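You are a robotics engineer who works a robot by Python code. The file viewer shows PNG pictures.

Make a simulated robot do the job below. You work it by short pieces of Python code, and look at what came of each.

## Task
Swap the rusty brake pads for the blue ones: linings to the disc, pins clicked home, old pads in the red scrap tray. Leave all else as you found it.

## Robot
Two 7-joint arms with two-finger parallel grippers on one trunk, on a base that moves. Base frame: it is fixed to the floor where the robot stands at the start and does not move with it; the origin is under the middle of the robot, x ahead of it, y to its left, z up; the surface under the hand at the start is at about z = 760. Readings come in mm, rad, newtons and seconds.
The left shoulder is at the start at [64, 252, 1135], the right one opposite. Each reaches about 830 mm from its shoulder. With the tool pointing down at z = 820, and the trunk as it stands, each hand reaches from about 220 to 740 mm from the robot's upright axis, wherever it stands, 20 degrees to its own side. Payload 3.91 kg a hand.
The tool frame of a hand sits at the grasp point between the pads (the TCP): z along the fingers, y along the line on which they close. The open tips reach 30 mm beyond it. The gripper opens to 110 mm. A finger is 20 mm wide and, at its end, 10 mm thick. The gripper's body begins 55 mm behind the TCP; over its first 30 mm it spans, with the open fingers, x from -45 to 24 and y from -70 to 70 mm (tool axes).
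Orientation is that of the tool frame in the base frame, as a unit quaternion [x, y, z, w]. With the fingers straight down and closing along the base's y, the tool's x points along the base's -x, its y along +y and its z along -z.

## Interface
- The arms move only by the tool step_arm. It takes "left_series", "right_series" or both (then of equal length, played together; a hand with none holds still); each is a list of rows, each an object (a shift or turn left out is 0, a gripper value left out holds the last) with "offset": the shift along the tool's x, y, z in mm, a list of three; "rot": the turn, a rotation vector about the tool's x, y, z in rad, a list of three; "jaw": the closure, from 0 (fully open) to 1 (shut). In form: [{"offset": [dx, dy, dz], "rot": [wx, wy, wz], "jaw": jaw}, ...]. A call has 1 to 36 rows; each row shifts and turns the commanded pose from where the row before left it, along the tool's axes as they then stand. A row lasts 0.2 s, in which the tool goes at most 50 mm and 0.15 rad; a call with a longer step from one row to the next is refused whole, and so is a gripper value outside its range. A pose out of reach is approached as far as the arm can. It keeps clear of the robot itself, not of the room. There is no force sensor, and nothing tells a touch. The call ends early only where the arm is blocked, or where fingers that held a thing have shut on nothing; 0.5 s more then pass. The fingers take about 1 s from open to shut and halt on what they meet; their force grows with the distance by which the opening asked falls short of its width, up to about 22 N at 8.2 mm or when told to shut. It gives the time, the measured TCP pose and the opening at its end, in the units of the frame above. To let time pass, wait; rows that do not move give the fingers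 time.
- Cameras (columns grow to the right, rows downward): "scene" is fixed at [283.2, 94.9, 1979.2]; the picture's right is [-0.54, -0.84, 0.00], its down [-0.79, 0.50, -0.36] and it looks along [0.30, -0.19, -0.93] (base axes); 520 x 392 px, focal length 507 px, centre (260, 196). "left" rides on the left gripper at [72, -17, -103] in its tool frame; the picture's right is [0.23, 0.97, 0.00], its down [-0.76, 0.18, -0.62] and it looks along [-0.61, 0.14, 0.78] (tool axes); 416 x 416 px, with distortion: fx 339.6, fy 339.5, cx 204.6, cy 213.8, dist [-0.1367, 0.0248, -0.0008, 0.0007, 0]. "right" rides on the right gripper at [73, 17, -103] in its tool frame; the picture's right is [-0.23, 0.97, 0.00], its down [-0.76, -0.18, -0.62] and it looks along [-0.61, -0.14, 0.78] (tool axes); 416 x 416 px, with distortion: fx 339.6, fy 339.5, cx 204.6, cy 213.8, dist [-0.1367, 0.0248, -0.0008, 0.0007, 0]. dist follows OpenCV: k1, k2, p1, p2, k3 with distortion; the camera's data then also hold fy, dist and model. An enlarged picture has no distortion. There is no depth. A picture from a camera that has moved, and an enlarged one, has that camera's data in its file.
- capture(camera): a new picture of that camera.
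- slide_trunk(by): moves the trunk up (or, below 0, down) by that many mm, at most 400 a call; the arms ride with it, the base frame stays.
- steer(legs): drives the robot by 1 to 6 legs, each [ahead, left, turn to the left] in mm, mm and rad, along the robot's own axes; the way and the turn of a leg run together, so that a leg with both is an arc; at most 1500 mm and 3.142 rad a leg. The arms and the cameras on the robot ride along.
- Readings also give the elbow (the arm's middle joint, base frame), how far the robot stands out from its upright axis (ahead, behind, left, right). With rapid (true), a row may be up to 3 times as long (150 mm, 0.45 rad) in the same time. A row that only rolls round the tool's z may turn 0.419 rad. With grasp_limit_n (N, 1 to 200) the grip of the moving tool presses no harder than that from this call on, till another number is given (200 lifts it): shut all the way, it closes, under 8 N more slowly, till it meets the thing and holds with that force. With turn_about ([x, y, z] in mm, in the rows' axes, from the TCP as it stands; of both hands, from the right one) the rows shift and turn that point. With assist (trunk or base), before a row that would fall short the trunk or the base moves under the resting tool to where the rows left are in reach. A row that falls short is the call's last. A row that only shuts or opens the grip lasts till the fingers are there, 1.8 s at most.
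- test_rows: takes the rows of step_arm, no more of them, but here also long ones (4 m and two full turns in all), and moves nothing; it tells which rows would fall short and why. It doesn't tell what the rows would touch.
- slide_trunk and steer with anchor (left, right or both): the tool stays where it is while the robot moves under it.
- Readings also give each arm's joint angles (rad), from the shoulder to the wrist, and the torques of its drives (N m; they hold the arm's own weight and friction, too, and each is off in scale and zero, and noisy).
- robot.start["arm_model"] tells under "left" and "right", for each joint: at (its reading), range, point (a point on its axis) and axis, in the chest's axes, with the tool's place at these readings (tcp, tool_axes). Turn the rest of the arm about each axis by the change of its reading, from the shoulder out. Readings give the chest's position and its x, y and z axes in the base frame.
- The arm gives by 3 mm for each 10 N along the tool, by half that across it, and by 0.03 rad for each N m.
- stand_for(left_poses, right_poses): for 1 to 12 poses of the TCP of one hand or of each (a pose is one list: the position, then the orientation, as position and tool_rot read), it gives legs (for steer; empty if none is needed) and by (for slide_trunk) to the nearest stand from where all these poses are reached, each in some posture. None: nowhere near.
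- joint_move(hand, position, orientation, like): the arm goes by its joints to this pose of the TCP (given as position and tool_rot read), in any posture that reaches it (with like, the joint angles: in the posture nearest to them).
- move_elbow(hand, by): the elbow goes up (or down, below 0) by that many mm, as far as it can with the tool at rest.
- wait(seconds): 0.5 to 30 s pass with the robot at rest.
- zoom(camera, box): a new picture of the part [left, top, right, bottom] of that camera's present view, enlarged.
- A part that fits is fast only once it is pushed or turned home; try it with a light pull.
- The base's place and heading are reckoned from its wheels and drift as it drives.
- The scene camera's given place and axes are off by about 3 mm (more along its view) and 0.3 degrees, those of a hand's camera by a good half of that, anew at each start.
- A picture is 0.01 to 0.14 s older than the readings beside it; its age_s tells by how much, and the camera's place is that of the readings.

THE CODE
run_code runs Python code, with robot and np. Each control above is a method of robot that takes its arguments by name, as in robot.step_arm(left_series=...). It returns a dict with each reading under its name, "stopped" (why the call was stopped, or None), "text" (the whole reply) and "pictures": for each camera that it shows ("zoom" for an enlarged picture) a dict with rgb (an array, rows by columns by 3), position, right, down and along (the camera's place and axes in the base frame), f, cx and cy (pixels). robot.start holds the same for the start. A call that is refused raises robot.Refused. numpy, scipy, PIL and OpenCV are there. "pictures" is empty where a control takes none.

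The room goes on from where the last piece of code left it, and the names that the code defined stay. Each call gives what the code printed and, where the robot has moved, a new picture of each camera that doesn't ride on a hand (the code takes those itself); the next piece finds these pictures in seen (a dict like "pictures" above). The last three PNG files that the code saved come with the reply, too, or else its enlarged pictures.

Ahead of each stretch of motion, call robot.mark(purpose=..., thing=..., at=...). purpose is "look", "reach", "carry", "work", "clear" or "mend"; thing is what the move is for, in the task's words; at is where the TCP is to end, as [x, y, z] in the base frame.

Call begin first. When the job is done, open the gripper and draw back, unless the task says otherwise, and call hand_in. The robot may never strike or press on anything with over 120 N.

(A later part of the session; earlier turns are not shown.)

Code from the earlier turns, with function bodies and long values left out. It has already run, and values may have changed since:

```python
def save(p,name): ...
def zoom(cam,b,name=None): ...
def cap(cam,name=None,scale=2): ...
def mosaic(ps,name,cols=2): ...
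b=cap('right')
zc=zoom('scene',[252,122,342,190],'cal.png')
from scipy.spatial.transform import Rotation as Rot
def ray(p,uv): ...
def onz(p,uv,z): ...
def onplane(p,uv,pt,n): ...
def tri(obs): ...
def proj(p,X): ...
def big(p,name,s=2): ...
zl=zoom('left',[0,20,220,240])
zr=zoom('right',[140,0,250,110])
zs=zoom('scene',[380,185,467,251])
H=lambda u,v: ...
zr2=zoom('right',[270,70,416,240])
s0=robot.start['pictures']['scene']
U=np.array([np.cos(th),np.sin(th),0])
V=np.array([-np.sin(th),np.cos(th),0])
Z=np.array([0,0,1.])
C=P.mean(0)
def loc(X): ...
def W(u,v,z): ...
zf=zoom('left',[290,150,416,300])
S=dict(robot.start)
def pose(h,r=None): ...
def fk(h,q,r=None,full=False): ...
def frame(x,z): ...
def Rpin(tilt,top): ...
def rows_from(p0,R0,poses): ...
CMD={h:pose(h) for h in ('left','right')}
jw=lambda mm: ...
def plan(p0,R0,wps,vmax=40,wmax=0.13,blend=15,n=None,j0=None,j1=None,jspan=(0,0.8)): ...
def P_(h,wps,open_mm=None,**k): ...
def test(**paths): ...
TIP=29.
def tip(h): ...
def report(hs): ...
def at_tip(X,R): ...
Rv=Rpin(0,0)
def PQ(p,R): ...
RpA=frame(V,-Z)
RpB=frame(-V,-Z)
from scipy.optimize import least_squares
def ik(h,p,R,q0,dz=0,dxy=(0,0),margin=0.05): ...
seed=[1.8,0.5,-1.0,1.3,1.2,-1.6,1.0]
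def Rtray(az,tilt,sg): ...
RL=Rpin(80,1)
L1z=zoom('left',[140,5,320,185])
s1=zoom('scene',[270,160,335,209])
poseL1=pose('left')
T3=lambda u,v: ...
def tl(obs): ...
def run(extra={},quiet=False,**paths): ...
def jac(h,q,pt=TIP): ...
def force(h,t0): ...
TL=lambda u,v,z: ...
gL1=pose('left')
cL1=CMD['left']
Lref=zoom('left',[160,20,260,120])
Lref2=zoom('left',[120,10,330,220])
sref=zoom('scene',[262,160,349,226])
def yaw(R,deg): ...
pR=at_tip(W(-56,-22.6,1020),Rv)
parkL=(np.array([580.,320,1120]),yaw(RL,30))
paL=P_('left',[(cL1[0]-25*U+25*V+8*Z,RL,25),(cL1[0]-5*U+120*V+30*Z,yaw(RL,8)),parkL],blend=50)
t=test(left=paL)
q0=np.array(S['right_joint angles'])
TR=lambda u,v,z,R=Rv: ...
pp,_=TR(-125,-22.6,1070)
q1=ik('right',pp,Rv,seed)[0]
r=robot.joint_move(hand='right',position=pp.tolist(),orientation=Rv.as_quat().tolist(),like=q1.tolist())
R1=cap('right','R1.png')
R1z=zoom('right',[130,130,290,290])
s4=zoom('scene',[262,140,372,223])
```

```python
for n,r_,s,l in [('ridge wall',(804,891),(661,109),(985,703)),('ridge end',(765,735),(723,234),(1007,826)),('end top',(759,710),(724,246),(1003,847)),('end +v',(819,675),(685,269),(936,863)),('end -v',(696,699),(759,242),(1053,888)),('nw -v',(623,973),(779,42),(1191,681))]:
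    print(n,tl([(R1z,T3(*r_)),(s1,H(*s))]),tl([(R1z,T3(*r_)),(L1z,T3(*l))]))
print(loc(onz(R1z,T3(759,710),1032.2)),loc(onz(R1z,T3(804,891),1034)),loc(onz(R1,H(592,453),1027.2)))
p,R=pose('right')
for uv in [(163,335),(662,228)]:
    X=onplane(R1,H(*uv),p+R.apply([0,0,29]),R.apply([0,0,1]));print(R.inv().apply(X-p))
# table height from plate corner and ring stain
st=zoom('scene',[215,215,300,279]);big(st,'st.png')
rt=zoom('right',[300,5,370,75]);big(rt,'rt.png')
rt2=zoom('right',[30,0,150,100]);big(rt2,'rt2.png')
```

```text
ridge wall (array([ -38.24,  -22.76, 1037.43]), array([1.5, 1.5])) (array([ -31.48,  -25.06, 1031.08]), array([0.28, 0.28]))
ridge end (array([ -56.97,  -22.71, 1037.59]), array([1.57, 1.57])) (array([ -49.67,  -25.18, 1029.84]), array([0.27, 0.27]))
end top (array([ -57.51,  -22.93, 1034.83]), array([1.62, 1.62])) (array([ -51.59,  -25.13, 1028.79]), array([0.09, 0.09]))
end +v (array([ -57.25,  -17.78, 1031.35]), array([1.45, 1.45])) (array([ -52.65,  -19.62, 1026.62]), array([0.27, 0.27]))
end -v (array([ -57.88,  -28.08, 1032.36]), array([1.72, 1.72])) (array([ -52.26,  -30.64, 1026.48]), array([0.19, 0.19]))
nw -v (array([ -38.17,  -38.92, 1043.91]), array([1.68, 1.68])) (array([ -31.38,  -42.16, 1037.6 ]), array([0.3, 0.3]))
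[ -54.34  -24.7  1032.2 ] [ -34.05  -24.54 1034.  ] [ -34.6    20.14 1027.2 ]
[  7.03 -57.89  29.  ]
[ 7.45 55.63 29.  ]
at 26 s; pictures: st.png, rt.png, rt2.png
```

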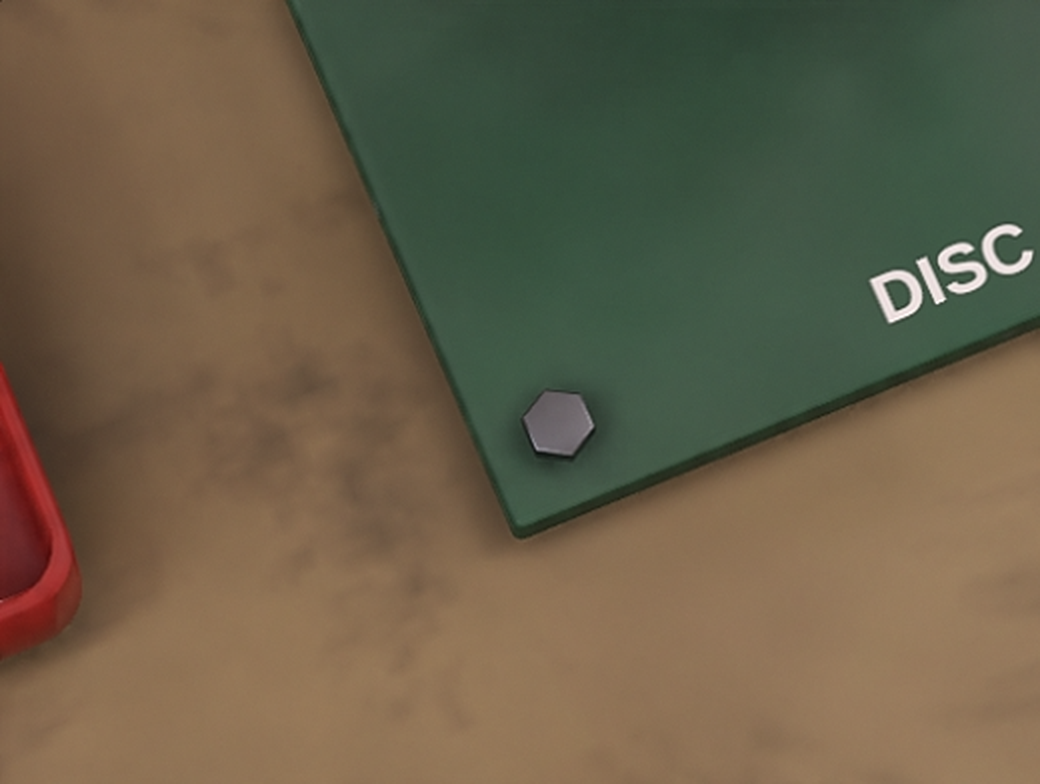

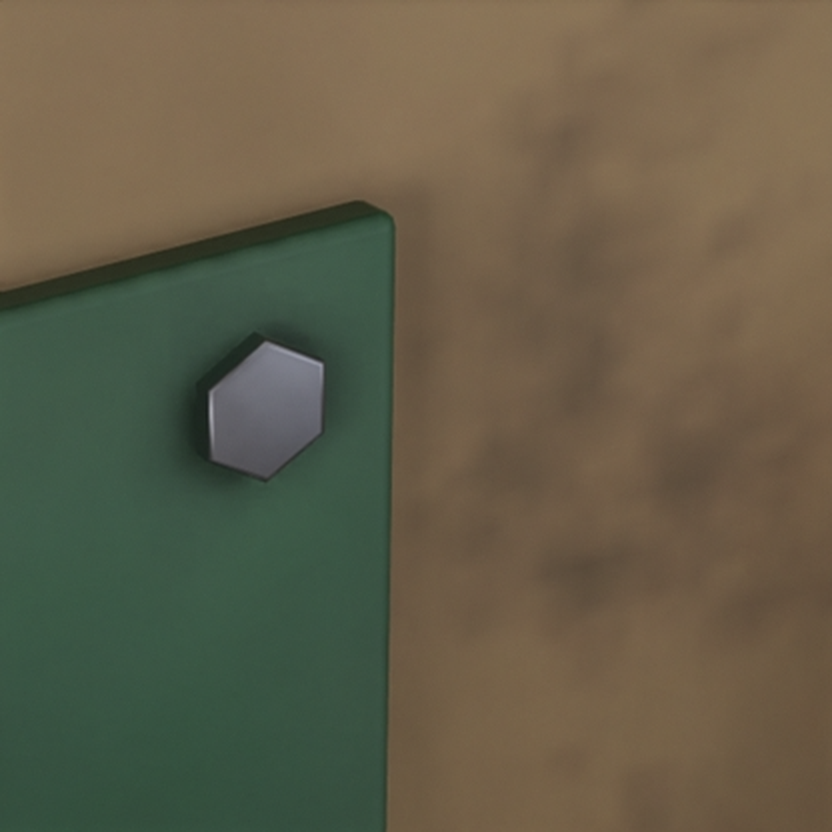

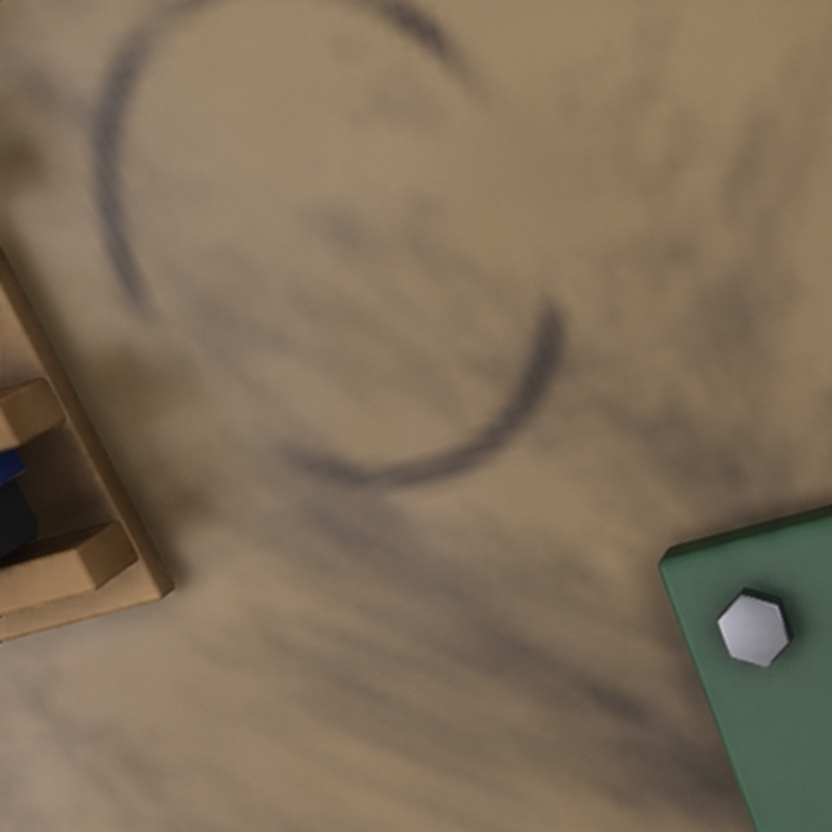

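```python
poseR1=pose('right')
Rf1=zoom('right',[45,150,125,230]);big(Rf1,'Rf1.png')
Rf2=zoom('right',[305,95,385,175]);big(Rf2,'Rf2.png')
Rf3=zoom('right',[265,140,375,250]);big(Rf3,'Rf3.png')
```

```text
at 26 s; pictures: Rf1.png, Rf2.png, Rf3.png
```

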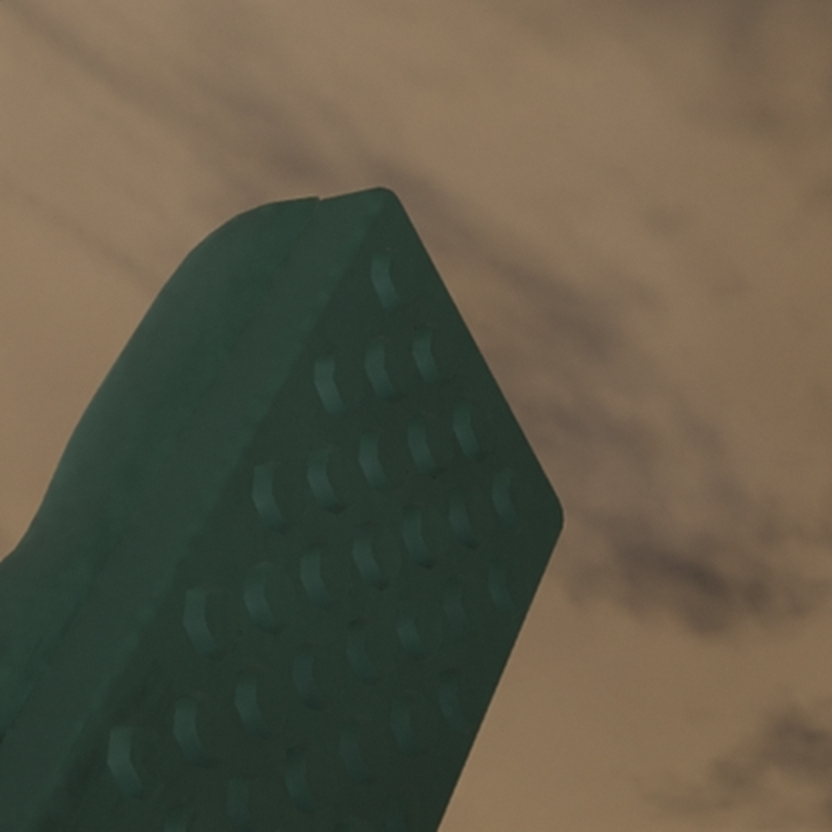

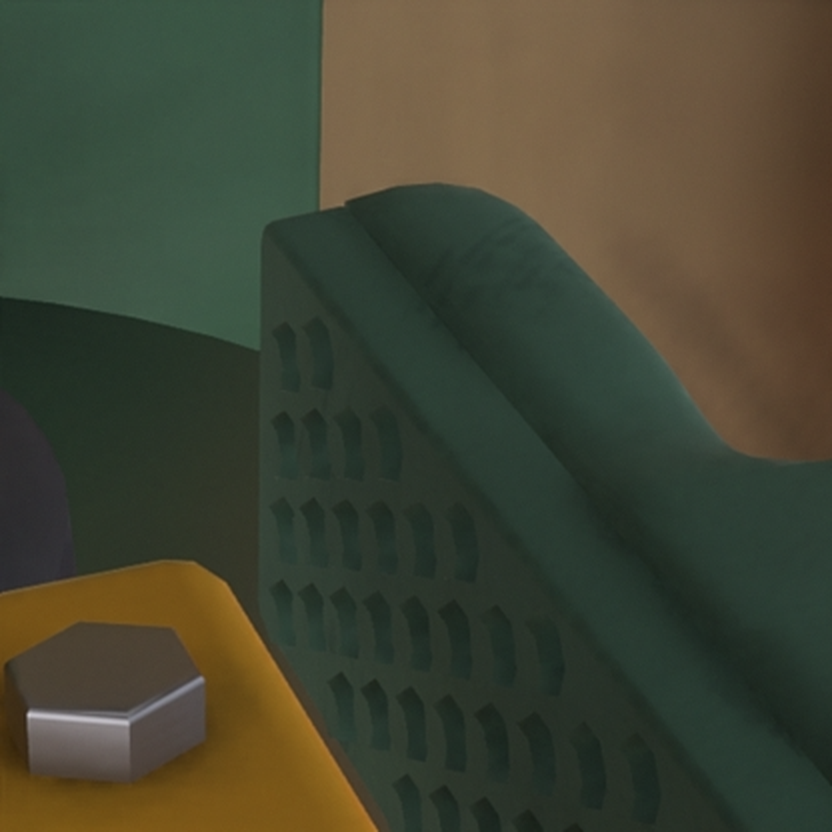

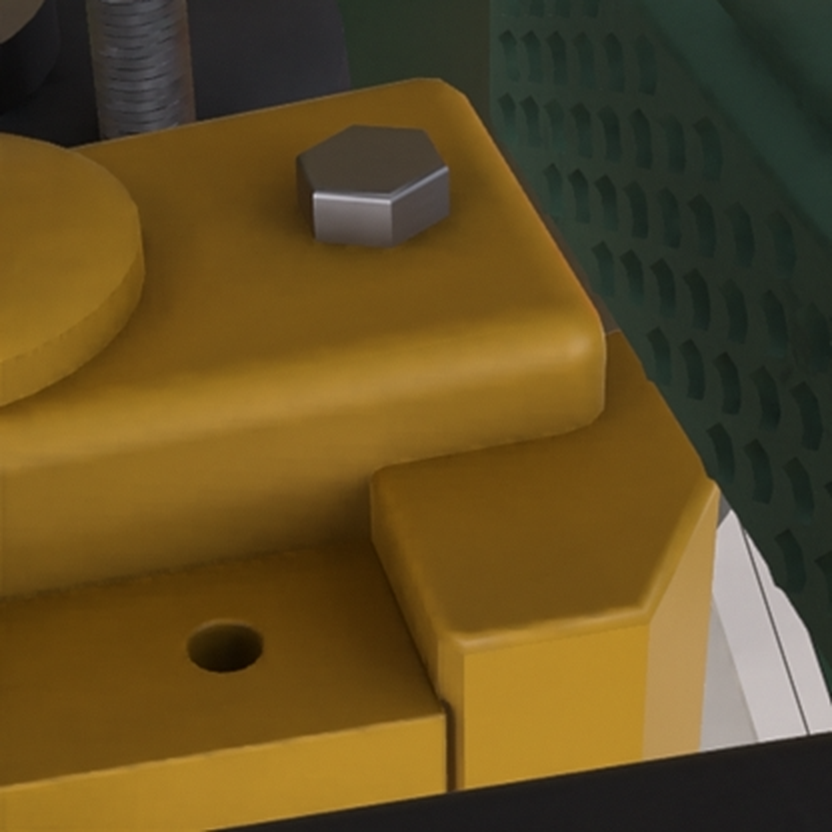

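```python
POSES={'L0':pose('left',robot.start),'R0':pose('right',robot.start),'L1':poseL1,'L2':gL1,'R1':poseR1}
OPEN={'L0':110,'R0':110,'L1':32.1,'L2':13.9,'R1':110}
OBS=[]
def ob(name,pic,pid,uv): OBS.append((name,pic,pid,uv))
def obs(pic,pid,sc,d):
    for n,uv in d.items(): ob(n,pic,pid,(uv[0]/sc,uv[1]/sc))
obs(s1,'S',2,{'nwf+':(227,258),'nwf-':(779,42),'nwb+':(184,163),'Rrw':(661,109),'Rre':(723,234),'Ret':(724,246),'Re+':(685,269),'Re-':(759,242),'cb+':(240,583),'cb-':(879,328),('L1',1,1):(657,571)})
obs(zc,'S',2,{'nwb-':(739,404),'fwf+':(236,331),'fwb+':(206,268),'fwf-':(627,181),'fps+':(277,362),'fps-':(611,233)})
obs(sref,'S',2,{'holeL':(351,187),'b--':(981,657),'nwf+':(268,189),'nwf-':(678,29),('L2',1,1):(620,611)})
obs(st,'S',2,{'b-+':(558,423)})
obs(zs,'S',2,{'fh-':(587,213),'fh+':(397,293),'nh-':(735,473),'nh+':(542,554),'ft':(531,184),'nt':(685,447),'fs+':(367,296),'fs-':(647,181),'ns+':(511,561),'ns-':(798,441)})
obs(zr,'R0',2,{'fh-':(292,532),'fh+':(551,514),'nh-':(246,119),'nh+':(534,97),'ft':(420,601),'nt':(385,163),'fs+':(618,527),'fs-':(224,553),'ns+':(608,101),'ns-':(172,133)})
obs(zr2,'R0',2,{'b--':(271,162)})
obs(zl,'L0',2,{'b--':(132,110),'b-+':(651,323),'cb+':(361,565),'cb-':(48,461)})
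obs(zf,'L0',2,{('L0',1,1):(260,97),('L0',-1,1):(167,273)})
obs(L1z,'L1',3,{'nwf+':(331,469),'nwf-':(1191,681),'nwb+':(343,395),'nwb-':(1160,601),'fwf+':(374,195),'fwb+':(383,146),'fwf-':(1081,381),'Rrw':(985,703),'Rre':(1007,826),'Ret':(1003,847),'Re+':(936,863),'Re-':(1053,888),'fps+':(418,271),'fps-':(1022,428),('L1',1,-1):(237,896),('L1',1,1):(728,1004)})
obs(Lref,'L2',2,{'holeL':(417,373),'nwf+':(246,149),'nwb+':(258,77)})
obs(Lref2,'L2',2,{'nwf-':(728,249),'cb+':(171,446),'cb-':(667,562),'Ret':(623,333),('L2',1,1):(419,545),('L2',1,-1):(292,515)})
obs(R1z,'R1',3,{'Rrw':(804,891),'Rre':(765,735),'Ret':(759,710),'Re+':(819,675),'Re-':(696,699),'nwf-':(623,973),'cb-':(480,463)})
obs(Rf3,'R1',2,{'cb+':(390,198),'holeL':(226,645),'nwf+':(445,713)})
obs(rt,'R1',2,{'b-+':(266,410)});obs(rt2,'R1',2,{'b--':(753,631)})
obs(Rf1,'R1',2,{('R1',1,-1):(392,187),('R1',-1,-1):(565,517)})
obs(Rf2,'R1',2,{('R1',1,1):(263,226),('R1',-1,1):(258,610)})
WP=sorted({o[0] for o in OBS if isinstance(o[0],str)})
def BA():
    global CAL,PTS
    WP=sorted({o[0] for o in OBS if isinstance(o[0],str)});PID=list(POSES)
    X0=np.array([tri([(o[1],o[3]) for o in OBS if o[0]==n])[0] for n in WP])
    def un(x):
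        cal={k:x[6*i:6*i+6] for i,k in enumerate('SLR')};k=18
        pn={p:x[k+6*i:k+6*i+6] for i,p in enumerate(PID)};k+=6*len(PID)
        return cal,pn,x[k:k+3]+[9.7,0.7,29.7],dict(zip(WP,X0+x[k+3:].reshape(-1,3))),x[k:k+3]
    def f(x):
        cal,pn,fg,pts,dfg=un(x);res=[]
        for n,pic,pid,uv in OBS:
            c=fix(pic,cal[pid[0]])
            if pid!='S':
                dR=Rot.from_rotvec(pn[pid][3:]/1000);p0=POSES[pid][0]
                c['position']=p0+pn[pid][:3]+dR.apply(c['position']-p0)
                for k in('right','down','along'): c[k]=dR.apply(c[k])
            if isinstance(n,str): X=pts[n]
            else:
                q,sx,sy=n;X=POSES[q][0]+pn[q][:3]+(Rot.from_rotvec(pn[q][3:]/1000)*POSES[q][1]).apply([sx*fg[0],sy*(OPEN[q]/2+fg[1]),fg[2]])
            d=np.linalg.norm(X-c['position']);sg=np.hypot(0.7,0.15*c['f']/d)
            res+=list((proj(c,X)[0]-uv)/sg)
        res+=list(cal['S']/[2,2,4,4,4,4])
        for k in 'LR': res+=list(cal[k]/[1.2,1.2,2.2,2.5,2.5,2.5])
        for p in PID: res+=list(pn[p]/[.5,.5,.5,1.5,1.5,1.5])
        res+=list(dfg/[.5,.4,.5])
        return np.array(res)
    s=least_squares(f,np.zeros(18+6*len(PID)+3+3*len(WP)),loss='soft_l1',max_nfev=15)
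    CAL,pn,fg,PTS,_=un(s.x);print('rms',np.sqrt(np.mean(s.fun**2)),'fg',fg);print(CAL);print(pn)
    for i,o in enumerate(OBS):
        if np.abs(s.fun[2*i:2*i+2]).max()>2.5: print('bad',o[0],o[2],s.fun[2*i:2*i+2])
def fix(pic,c):
    if isinstance(c,str): c=CAL[c]
    q=dict(pic);M=np.array([pic['right'],pic['down'],pic['along']]).T
    q['position']=pic['position']+M@c[:3];M2=M@Rot.from_rotvec(c[3:]/1000).as_matrix()
    q['right'],q['down'],q['along']=M2.T.copy();return q
BA()
for n in PTS: print(n,loc(PTS[n]))
```

```text
rms 1.10612361178796 fg [ 9.59  0.65 29.44]
{'S': array([ 1.81,  0.36, -0.35,  0.71, -0.79, -0.86]), 'L': array([ 0.35, -0.11, -1.41, -0.46,  1.11, -2.84]), 'R': array([ 0.5 , -2.77,  1.13, -1.4 , -0.08,  1.37])}
{'L0': array([ 0.29, -0.16,  0.27, -0.12,  0.12, -0.08]), 'R0': array([-0.02, -1.07, -0.1 , -1.04, -0.09, -0.42]), 'L1': array([ 0.22,  0.29, -0.29,  0.51,  0.06,  0.12]), 'L2': array([-0.53,  0.19, -0.55, -0.39,  0.75, -0.4 ]), 'R1': array([ 0.44,  0.29, -0.13,  0.5 , -1.1 ,  0.16])}
bad ('L1', 1, 1) S [-3.37  0.49]
bad ('L2', 1, 1) S [ 5.48 -0.22]
bad cb+ L0 [-2.98  1.48]
bad ('L0', 1, 1) L0 [ 0.77 -6.63]
bad ('L0', -1, 1) L0 [ 0.05 -7.05]
bad ('L1', 1, 1) L1 [-2.68 -0.53]
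bad cb- L2 [4.31 1.11]
bad ('L2', 1, 1) L2 [3.2  0.99]
bad ('L2', 1, -1) L2 [3.17 2.32]
Re+ [ -57.49  -18.   1029.82]
Re- [ -57.79  -28.44 1030.2 ]
Ret [ -57.11  -23.21 1032.19]
Rre [ -56.15  -23.12 1034.  ]
Rrw [ -37.7   -23.15 1034.68]
b-+ [-94.03 112.74 775.54]
b-- [ -93.1  -116.3   772.43]
cb+ [-63.72  44.86 996.81]
cb- [-62.95 -47.09 995.85]
fh+ [-157.04 -260.79  824.23]
fh- [-156.79 -305.12  824.09]
fps+ [  16.85   32.01 1037.52]
fps- [  17.26  -33.5  1037.48]
fs+ [-157.48 -249.91  835.96]
fs- [-156.63 -316.06  832.57]
ft [-153.6  -282.68  856.5 ]
fwb+ [  37.22   37.42 1041.24]
fwf+ [  23.73   37.45 1041.05]
fwf- [  24.1   -39.56 1041.06]
holeL [ -37.6    20.92 1027.58]
nh+ [-217.38 -260.73  823.8 ]
nh- [-217.16 -305.46  822.79]
ns+ [-217.55 -249.79  834.47]
ns- [-217.28 -316.01  832.3 ]
nt [-214.37 -282.88  856.92]
nwb+ [ -23.69   37.53 1041.19]
nwb- [ -23.97  -39.35 1041.23]
nwf+ [ -37.52   37.5  1040.93]
nwf- [ -37.32  -39.68 1040.8 ]
at 26 s; pictures: none, as the robot has not moved
```

```python
pg=TR(-56.5,-23.1,1020.5)
robot.mark(purpose='reach',thing='right pin',at=pg[0].tolist())
pa=P_('right',[(*TR(-80,-23.1,1030),16),(*pg,10)],open_mm=22,jspan=(0,0.55))
r=run(right=pa)
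tqR0=np.array(S['right_joint torques'])
R2z=zoom('right',[150,120,290,260]);big(R2z,'R2z.png',2)
s4=zoom('scene',[280,145,345,194]);big(s4,'s3.png')
```

```text
right tcp [ 569.8 -220.7 1048.6] tip loc [ -55.17  -23.5  1019.6 ] err uvz [ 1.44 -0.33 -0.9 ] rot err deg [-0.09  0.24 -0.11] open 22.2 q [2.342, 0.628, -1.712, 1.457, 1.808, -1.635, 0.988]
t 28.3 chest [46.7, -0.1, 1141.7] base [-0.9, -2.6, 0.001]
at 28 s; pictures: scene, R2z.png, s3.png
```

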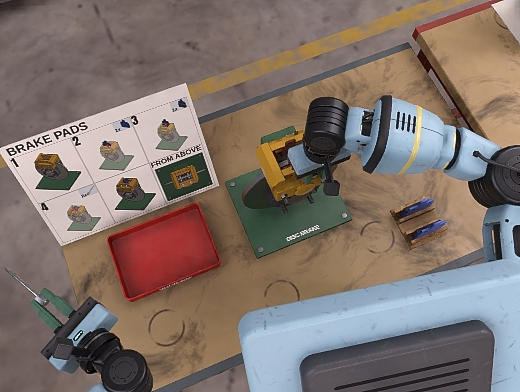

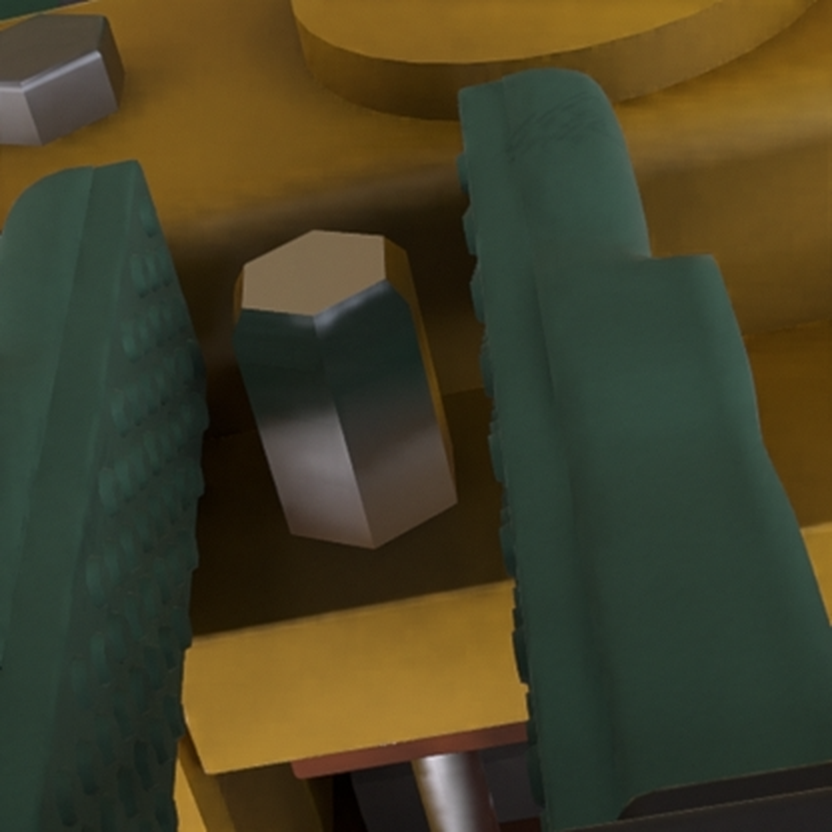

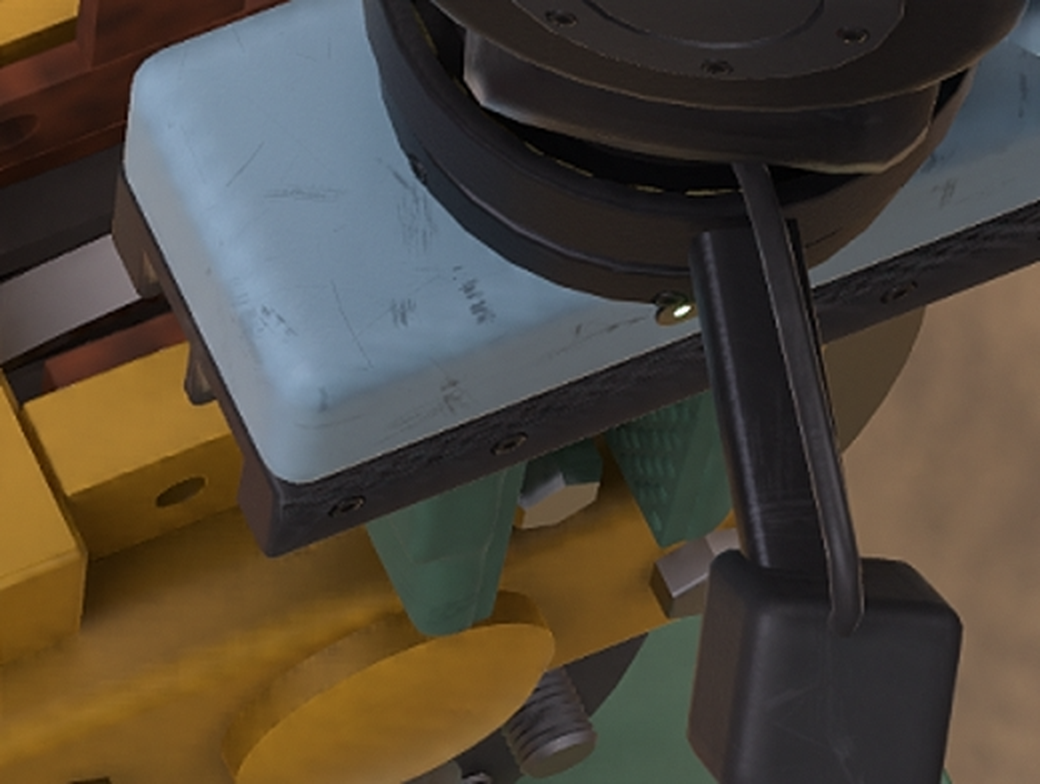

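```python
c=fix(R2z,'R');p,R=pose('right')
def intool(h,X): p,R=pose(h);return R.inv().apply(X-p)
print('end top',loc(onz(c,H(313,317),1032.2)),'ridge',loc(onz(c,H(374,548),1034.5)))
print('fingers',[loc(onz(c,H(*uv),p[2]-29.5)) for uv in [(137,160),(458,89)]])
r=run(right=[(*pg,1.0)])
tqR1=np.array(S['right_joint torques']);print(force('right',tqR0))
gR0=pose('right')
R3a=zoom('right',[150,120,290,260]);big(R3a,'R3a.png',2)
robot.mark(purpose='work',thing='right pin',at=TR(-150,-23.1,1020.5)[0].tolist())
r=run(right=P_('right',[(*TR(-72,-23.1,1020.5),2.5)]))
print(force('right',tqR1))
R3b=zoom('right',[150,120,290,260]);big(R3b,'R3b.png',2)
```

```text
end top [ -56.82  -23.17 1032.2 ] ridge [ -37.36  -23.06 1034.5 ]
fingers [array([ -65.14,  -34.62, 1019.1 ]), array([ -65.26,  -10.45, 1019.1 ])]
right tcp [ 569.7 -220.7 1048.7] tip loc [ -55.26  -23.57 1019.7 ] err uvz [ 1.34 -0.35 -0.8 ] rot err deg [-0.21  0.25 -0.11] open 13.7 q [2.342, 0.628, -1.712, 1.457, 1.808, -1.637, 0.988]
t 28.9 chest [46.5, -0.1, 1141.7] base [-0.9, -2.6, 0.001]
(array([ 0.23,  0.14, -0.47]), array([ 0.22, -0.15, -0.35, -0.04,  0.06,  0.02,  0.02]))
right tcp [ 557.6 -218.1 1049.2] tip loc [ -67.17  -22.88 1020.2 ] err uvz [ 4.48  0.19 -0.3 ] rot err deg [-0.06 -0.69 -0.11] open 13.7 q [2.347, 0.661, -1.705, 1.539, 1.796, -1.625, 1.038]
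t 30.9 chest [48.3, 0.3, 1143.4] base [-0.9, -2.6, 0.001]
(array([-10.33,  -0.7 ,   0.1 ]), array([-0.46,  0.37,  0.68,  0.03,  0.04,  0.08, -0.03]))
at 31 s; pictures: scene, R3a.png, R3b.png
```

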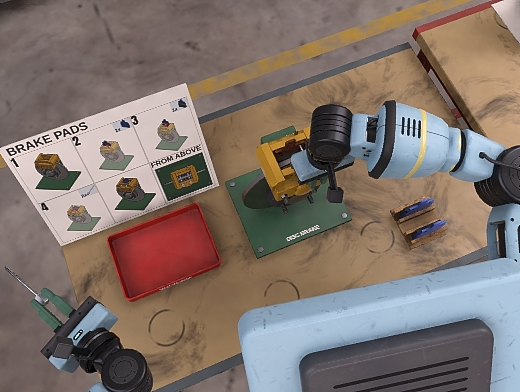

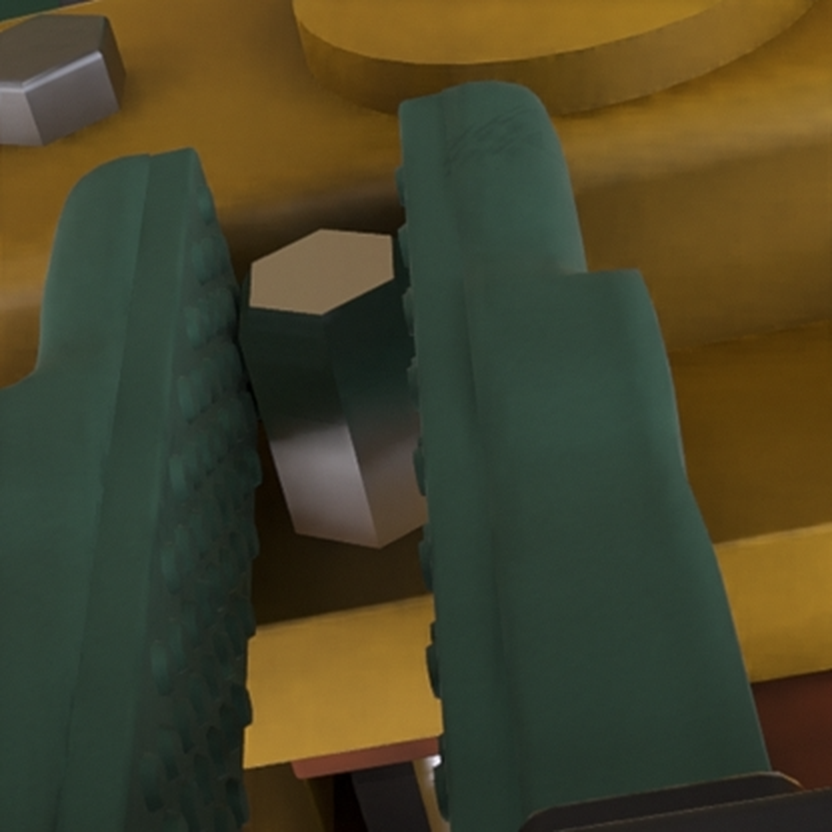

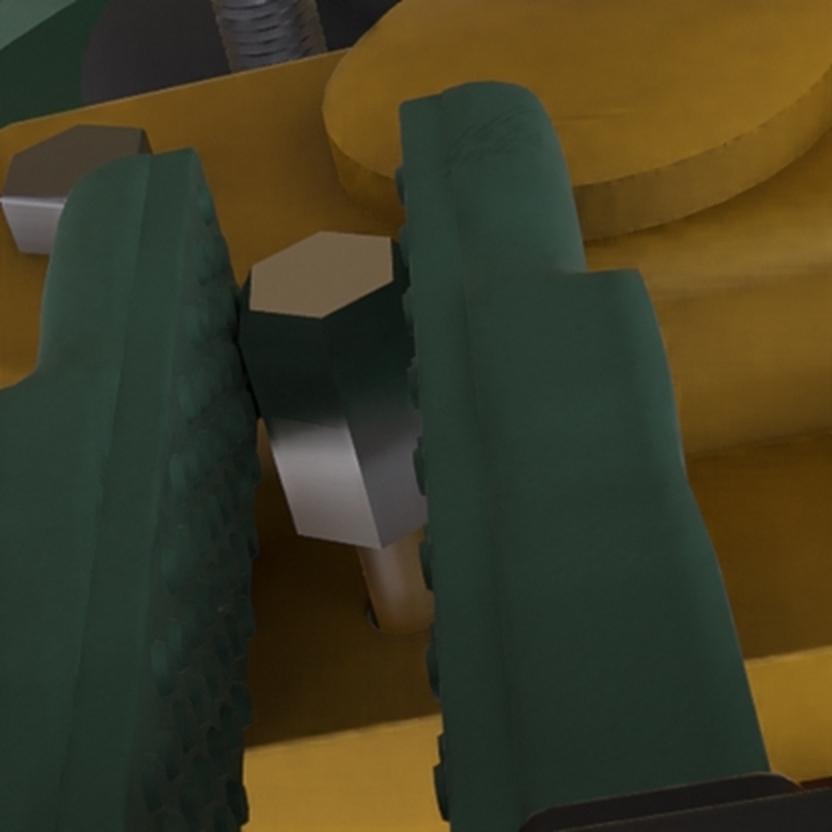

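```python
r=run(right=P_('right',[(*TR(-76,-23.6,1020.3),2.5),(*TR(-98,-23.6,1020.1),3.5)]))
F=force('right',tqR1);print(F)
R3a=zoom('right',[150,130,300,280]);big(R3a,'R3a.png',2)
if abs(F[0][0])<9 and not r['stopped']:
    r=run(right=P_('right',[(*TR(-149,-23.5,1020.1),7)]))
    print(force('right',tqR1))
    R3b=zoom('right',[150,130,300,280]);big(R3b,'R3b.png',2)
    s5=zoom('scene',[280,150,367,216]);big(s5,'s3.png')
    gR1=pose('right');cR1=CMD['right']
```

```text
right tcp [ 531.5 -214.6 1047.7] tip loc [ -93.5   -23.75 1018.7 ] err uvz [ 4.16 -0.24 -1.4 ] rot err deg [ 0.06 -0.7   0.01] open 13.7 q [2.356, 0.707, -1.693, 1.66, 1.801, -1.625, 1.115]
t 33.2 chest [48.3, 0.3, 1143.4] base [-0.9, -2.6, 0.001]
(array([-9.58, -0.97, -0.83]), array([-0.49,  0.32,  0.65, -0.12,  0.17,  0.02, -0.01]))
at 33 s; pictures: scene, R3a.png
```

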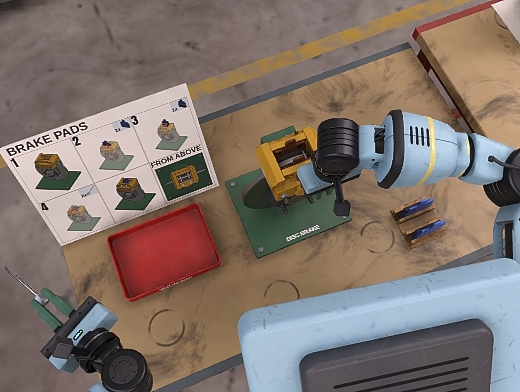

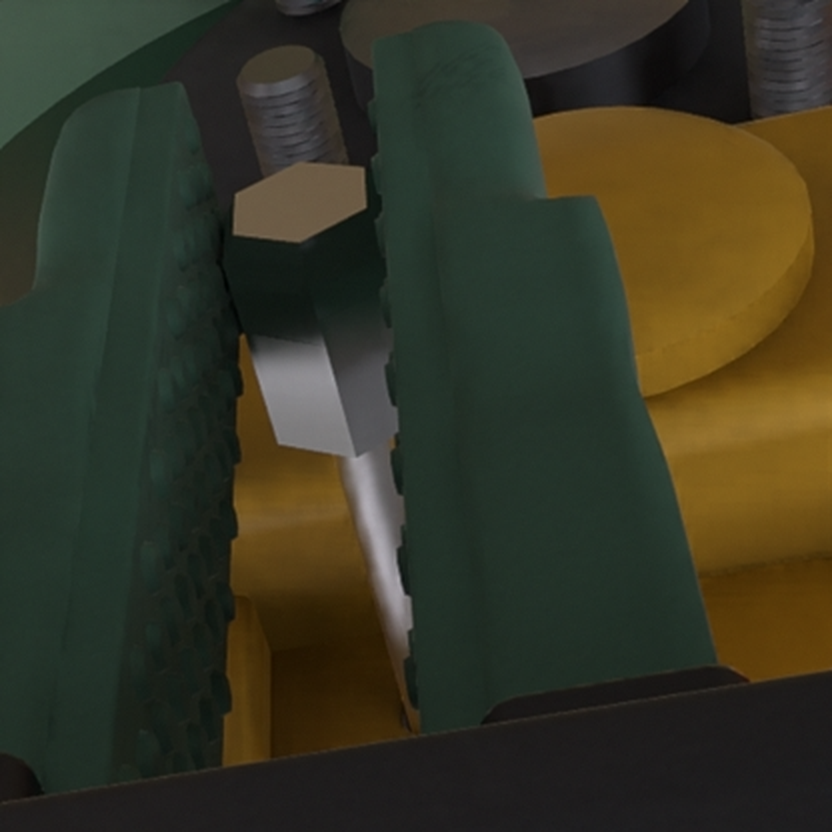

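```python
r=run(right=P_('right',[(*TR(-115,-23.5,1020.3),4),(*TR(-149,-23.5,1020.5),7)]))
print(force('right',tqR1))
R3b=zoom('right',[150,130,300,280]);big(R3b,'R3b.png',2)
s5=zoom('scene',[280,150,367,216]);big(s5,'s3.png')
gR1=pose('right');cR1=CMD['right'];tqR2=np.array(S['right_joint torques'])
R4=cap('right','R4.png')
```

```text
right tcp [ 479.  -205.3 1049. ] tip loc [-147.1   -23.46 1020.  ] err uvz [ 1.84  0.03 -0.5 ] rot err deg [-0.01 -0.11  0.01] open 13.7 q [2.398, 0.771, -1.7, 1.868, 1.845, -1.611, 1.253]
t 35.9 chest [46.7, 0.8, 1141.5] base [-0.9, -2.6, 0.001]
(array([ 1.35,  0.64, -3.63]), array([-1.16,  0.55,  1.38, -0.35,  0.29, -0.24, -0.01]))
at 36 s; pictures: scene, R3b.png, s3.png, R4.png
```

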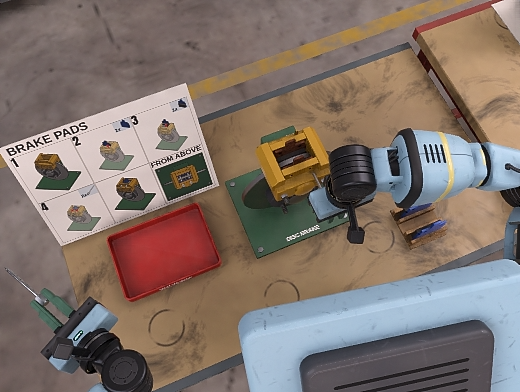

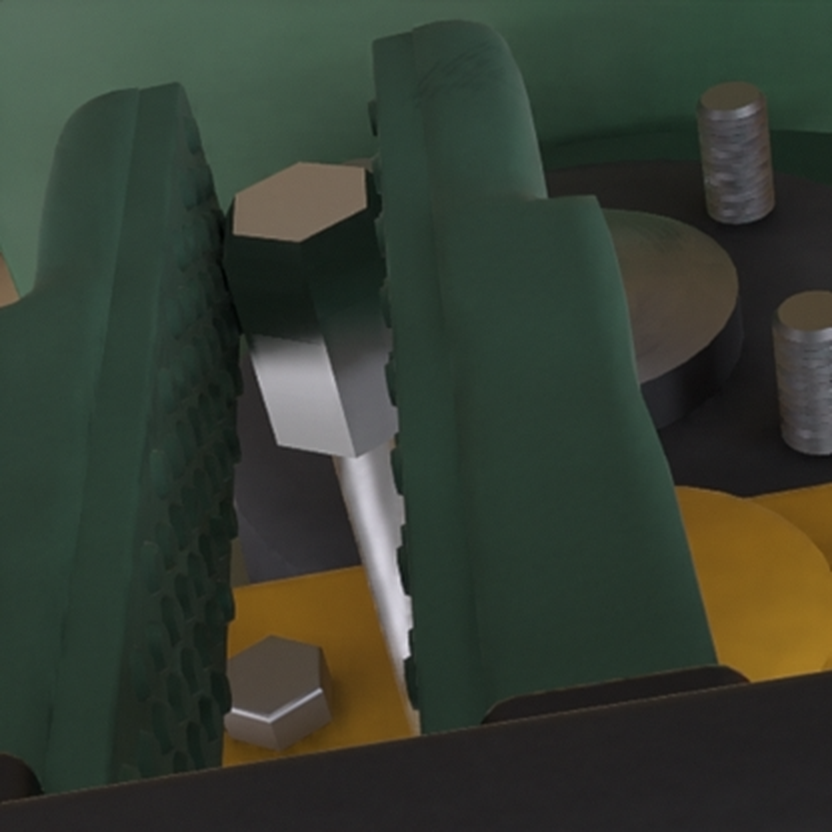

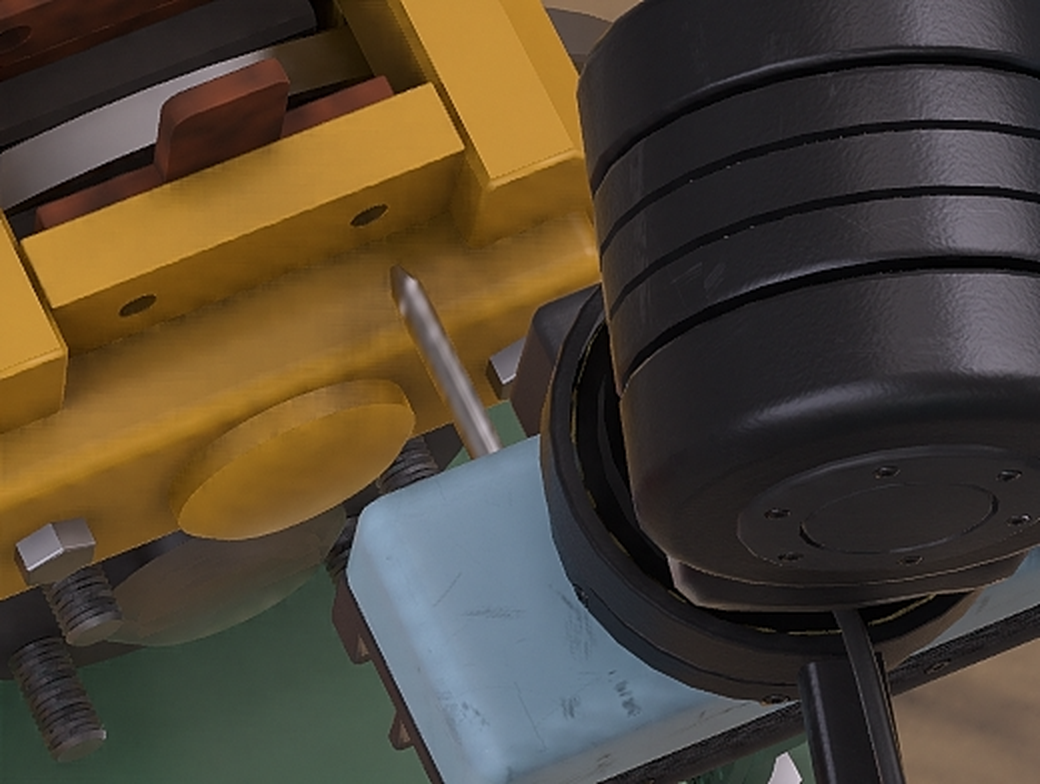

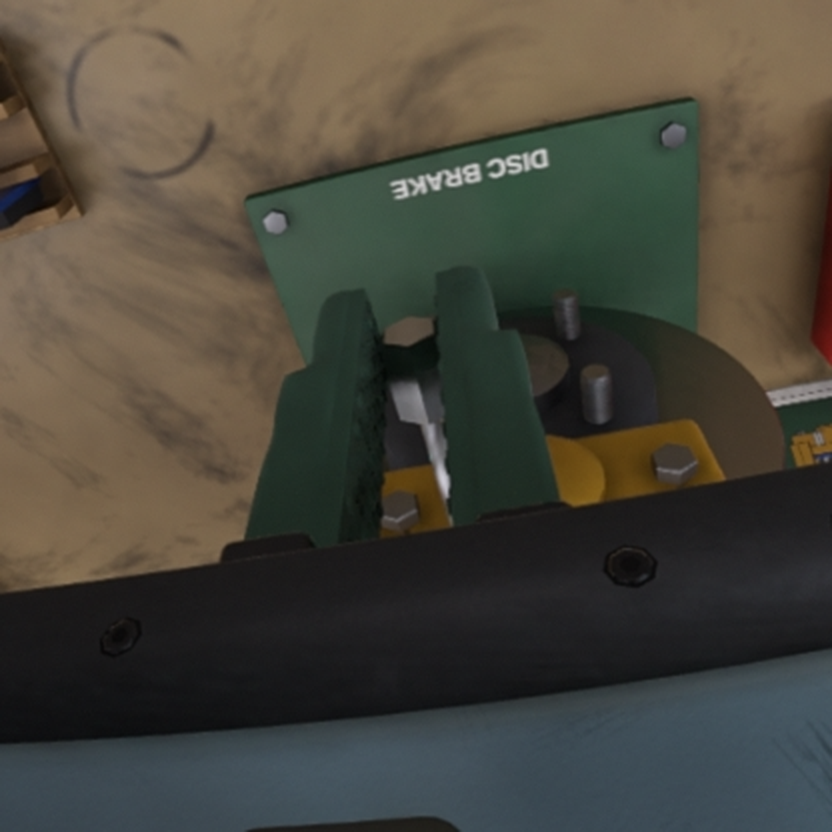

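```python
print('tip',loc(onz(fix(s5,'S'),H(397,268),1027.5)),'hole',loc(onz(fix(s5,'S'),H(369,215),1027.5)),loc(onz(fix(s5,'S'),H(138,306),1027.5)))
from scipy.ndimage import map_coordinates,gaussian_filter
def ortho(p,ur,vr,z,step=1.):
    uu,vv=np.meshgrid(np.arange(*ur,step),np.arange(*vr,step),indexing='ij')
    X=C+uu.reshape(-1,1)*U+vv.reshape(-1,1)*V+z*Z;px=proj(p,X)
    return map_coordinates(p['rgb'].astype(float).mean(2),[px[:,1]-.5,px[:,0]-.5],order=1,mode='nearest').reshape(uu.shape)
def sweep(p1,p2,ur,vr,zs_):
    sc=[]
    for z in zs_:
        A,B=[ortho(p,ur,vr,z) for p in (p1,p2)];A=gaussian_filter(A,1.5)-gaussian_filter(A,8);B=gaussian_filter(B,1.5)-gaussian_filter(B,8)
        sc.append(np.corrcoef(A.ravel(),B.ravel())[0,1])
    return zs_[int(np.argmax(sc))],max(sc)
zz=np.arange(748,772,.5)
for n,p1,p2 in [('R0-R4',fix(b,'R'),fix(R4,'R')),('R0-R1',fix(b,'R'),fix(R1,'R')),('R0-S',fix(b,'R'),fix(s0,'S'))]:
    print(n,sweep(p1,p2,(-175,-115),(-215,-135),zz))
pa=P_('right',[(*TR(-200,-35,1000),25),TR(-218,-70,830),(*TR(-218,-70,775),20),(*TR(-218,-70,761),6)],blend=40)
print(len(pa),test(right=pa));print(np.array([loc(e[0]) for e in pa]))
```

```text
tip [ -48.19  -23.2  1027.5 ] hole [ -37.23  -22.94 1027.5 ] [ -37.45   20.91 1027.5 ]
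R0-R4 (np.float64(762.0), np.float64(0.9632631581043793))
R0-R1 (np.float64(760.5), np.float64(0.9750815007077805))
R0-S (np.float64(759.0), np.float64(0.9808124637568806))
14 every row is in reach
[[-156.37  -25.16 1046.54]
 [-171.12  -28.49 1040.61]
 [-192.94  -34.43 1026.48]
 [-202.81  -40.48 1002.4 ]
 [-206.81  -48.25  964.66]
 [-210.83  -56.06  926.69]
 [-214.85  -63.88  888.72]
 [-217.1   -68.25  862.3 ]
 [-217.98  -69.95  836.53]
 [-218.    -70.    815.79]
 [-218.    -70.    804.22]
 [-218.    -70.    795.85]
 [-218.    -70.    791.95]
 [-218.    -70.    790.  ]]
at 36 s; pictures: scene
```

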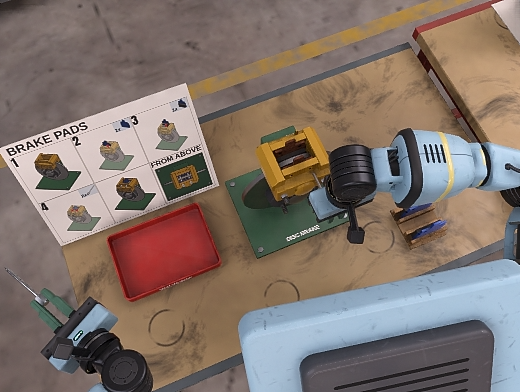

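```python
lay=TR(-218,-70,761.5)
robot.mark(purpose='carry',thing='right pin',at=lay[0].tolist())
pa=P_('right',[(*TR(-202,-35,1012),22),TR(-218,-70,830),(*TR(-218,-70,775),20),(*lay,5)],blend=40)
r=run(right=pa)
print(S['right_joint torques'])
R5=zoom('right',[130,110,310,290]);big(R5,'R5.png',2)
s6=zoom('scene',[300,215,400,290]);big(s6,'s3.png')
R5f=cap('right')
print(sweep(fix(R5f,'R'),fix(R4,'R'),(-270,-235),(-130,-30),zz),sweep(fix(R5f,'R'),fix(R4,'R'),(-250,-180),(-150,-105),zz))
```

```text
right tcp [ 401.1 -239.2  789.8] tip loc [-218.21  -69.94  760.8 ] err uvz [-0.27  0.05 -0.7 ] rot err deg [-0.01 -0.11  0.01] open 13.7 q [1.958, 0.911, -1.99, 2.101, 1.265, -1.185, 1.429]
t 39.3 chest [45.7, 0.3, 1143.6] base [-0.9, -2.6, 0.001]
[14.42, -1.22, 6.93, 2.43, -0.2, 0.01, -0.12]
(np.float64(771.5), np.float64(-0.022531437287006913)) (np.float64(758.5), np.float64(0.4427789873521168))
at 39 s; pictures: scene, R5.png, s3.png
```

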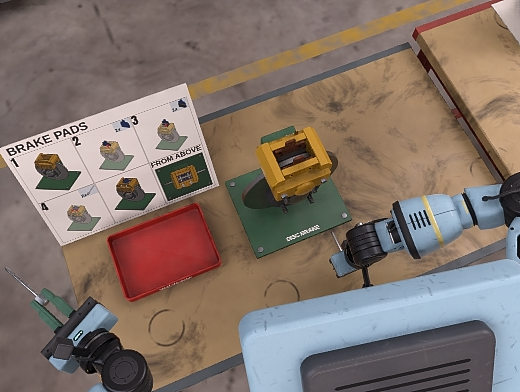

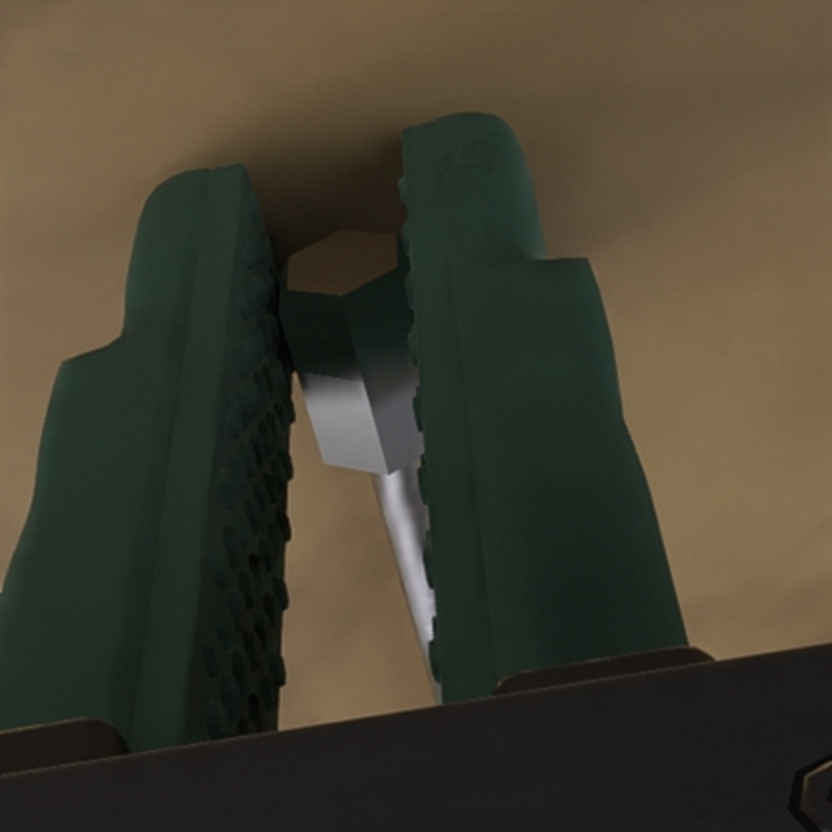

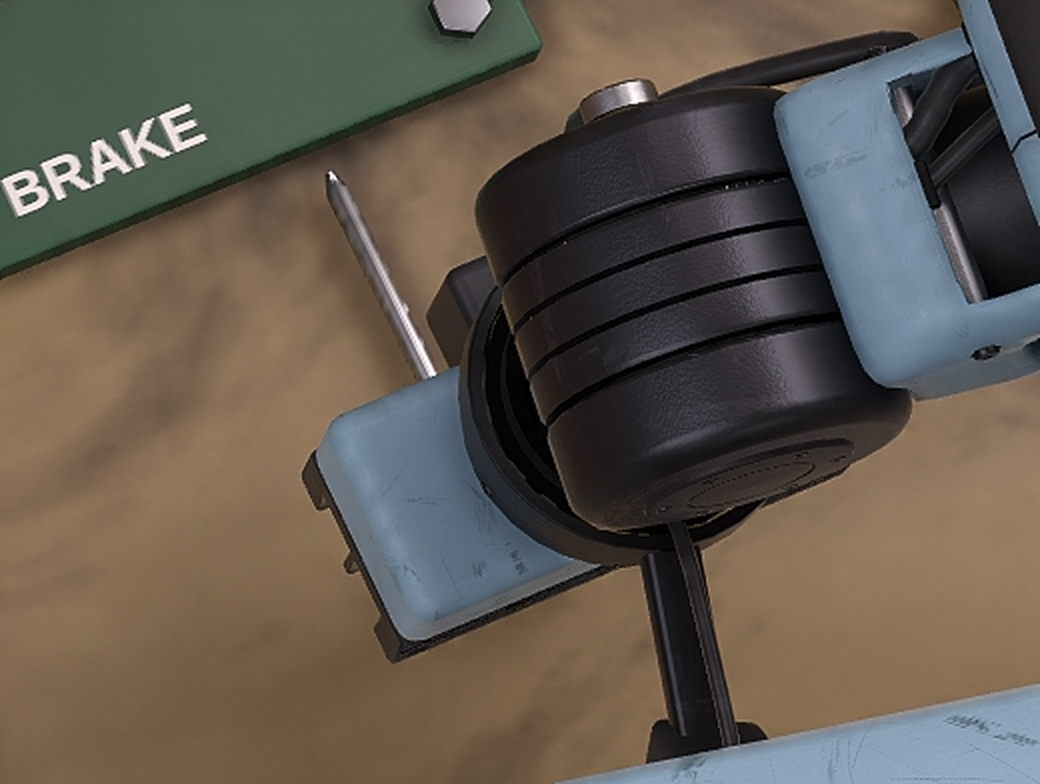

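```python
robot.mark(purpose='clear',thing='right pin',at=TR(-218,-70,800)[0].tolist())
r=run(right=[(*lay,jw(18)),(*lay,jw(24))]+P_('right',[(*TR(-218,-70,800),20)]),quiet=True)
R6=zoom('right',[110,70,310,270]);big(R6,'R6.png',2);poseR6=pose('right')
robot.mark(purpose='reach',thing='near rusty pad',at=TR(-20.2,-1,1044.5,RpA)[0].tolist())
Rmid=Rv*Rot.from_rotvec((Rv.inv()*RpA).as_rotvec()*0.75)
pa=P_('right',[TR(-130,-30,1085,Rmid),(*TR(-40,-5,1095,RpA),30),(*TR(-20.2,-1,1075,RpA),15)],blend=50)
t=test(right=pa);print(t,len(pa))
if 'every row' in t:
    r=run(right=pa)
    R7=zoom('right',[100,40,340,280]);big(R7,'R7.png',3);poseR7=pose('right')
    s7=zoom('scene',[305,222,392,288]);big(s7,'s7.png')
```

```text
every row is in reach 17
right tcp [ 608.7 -205.4 1102.8] tip loc [ -19.36   -1.83 1073.8 ] err uvz [ 0.93 -0.83 -1.2 ] rot err deg [ 0.01  0.16 -0.17] open 23.8 q [2.419, 0.463, -1.751, 1.157, 1.881, -1.703, 2.423]
t 45.2 chest [45.7, 0.3, 1143.8] base [-0.9, -2.6, 0.001]
at 45 s; pictures: scene, R6.png, R7.png, s7.png
```

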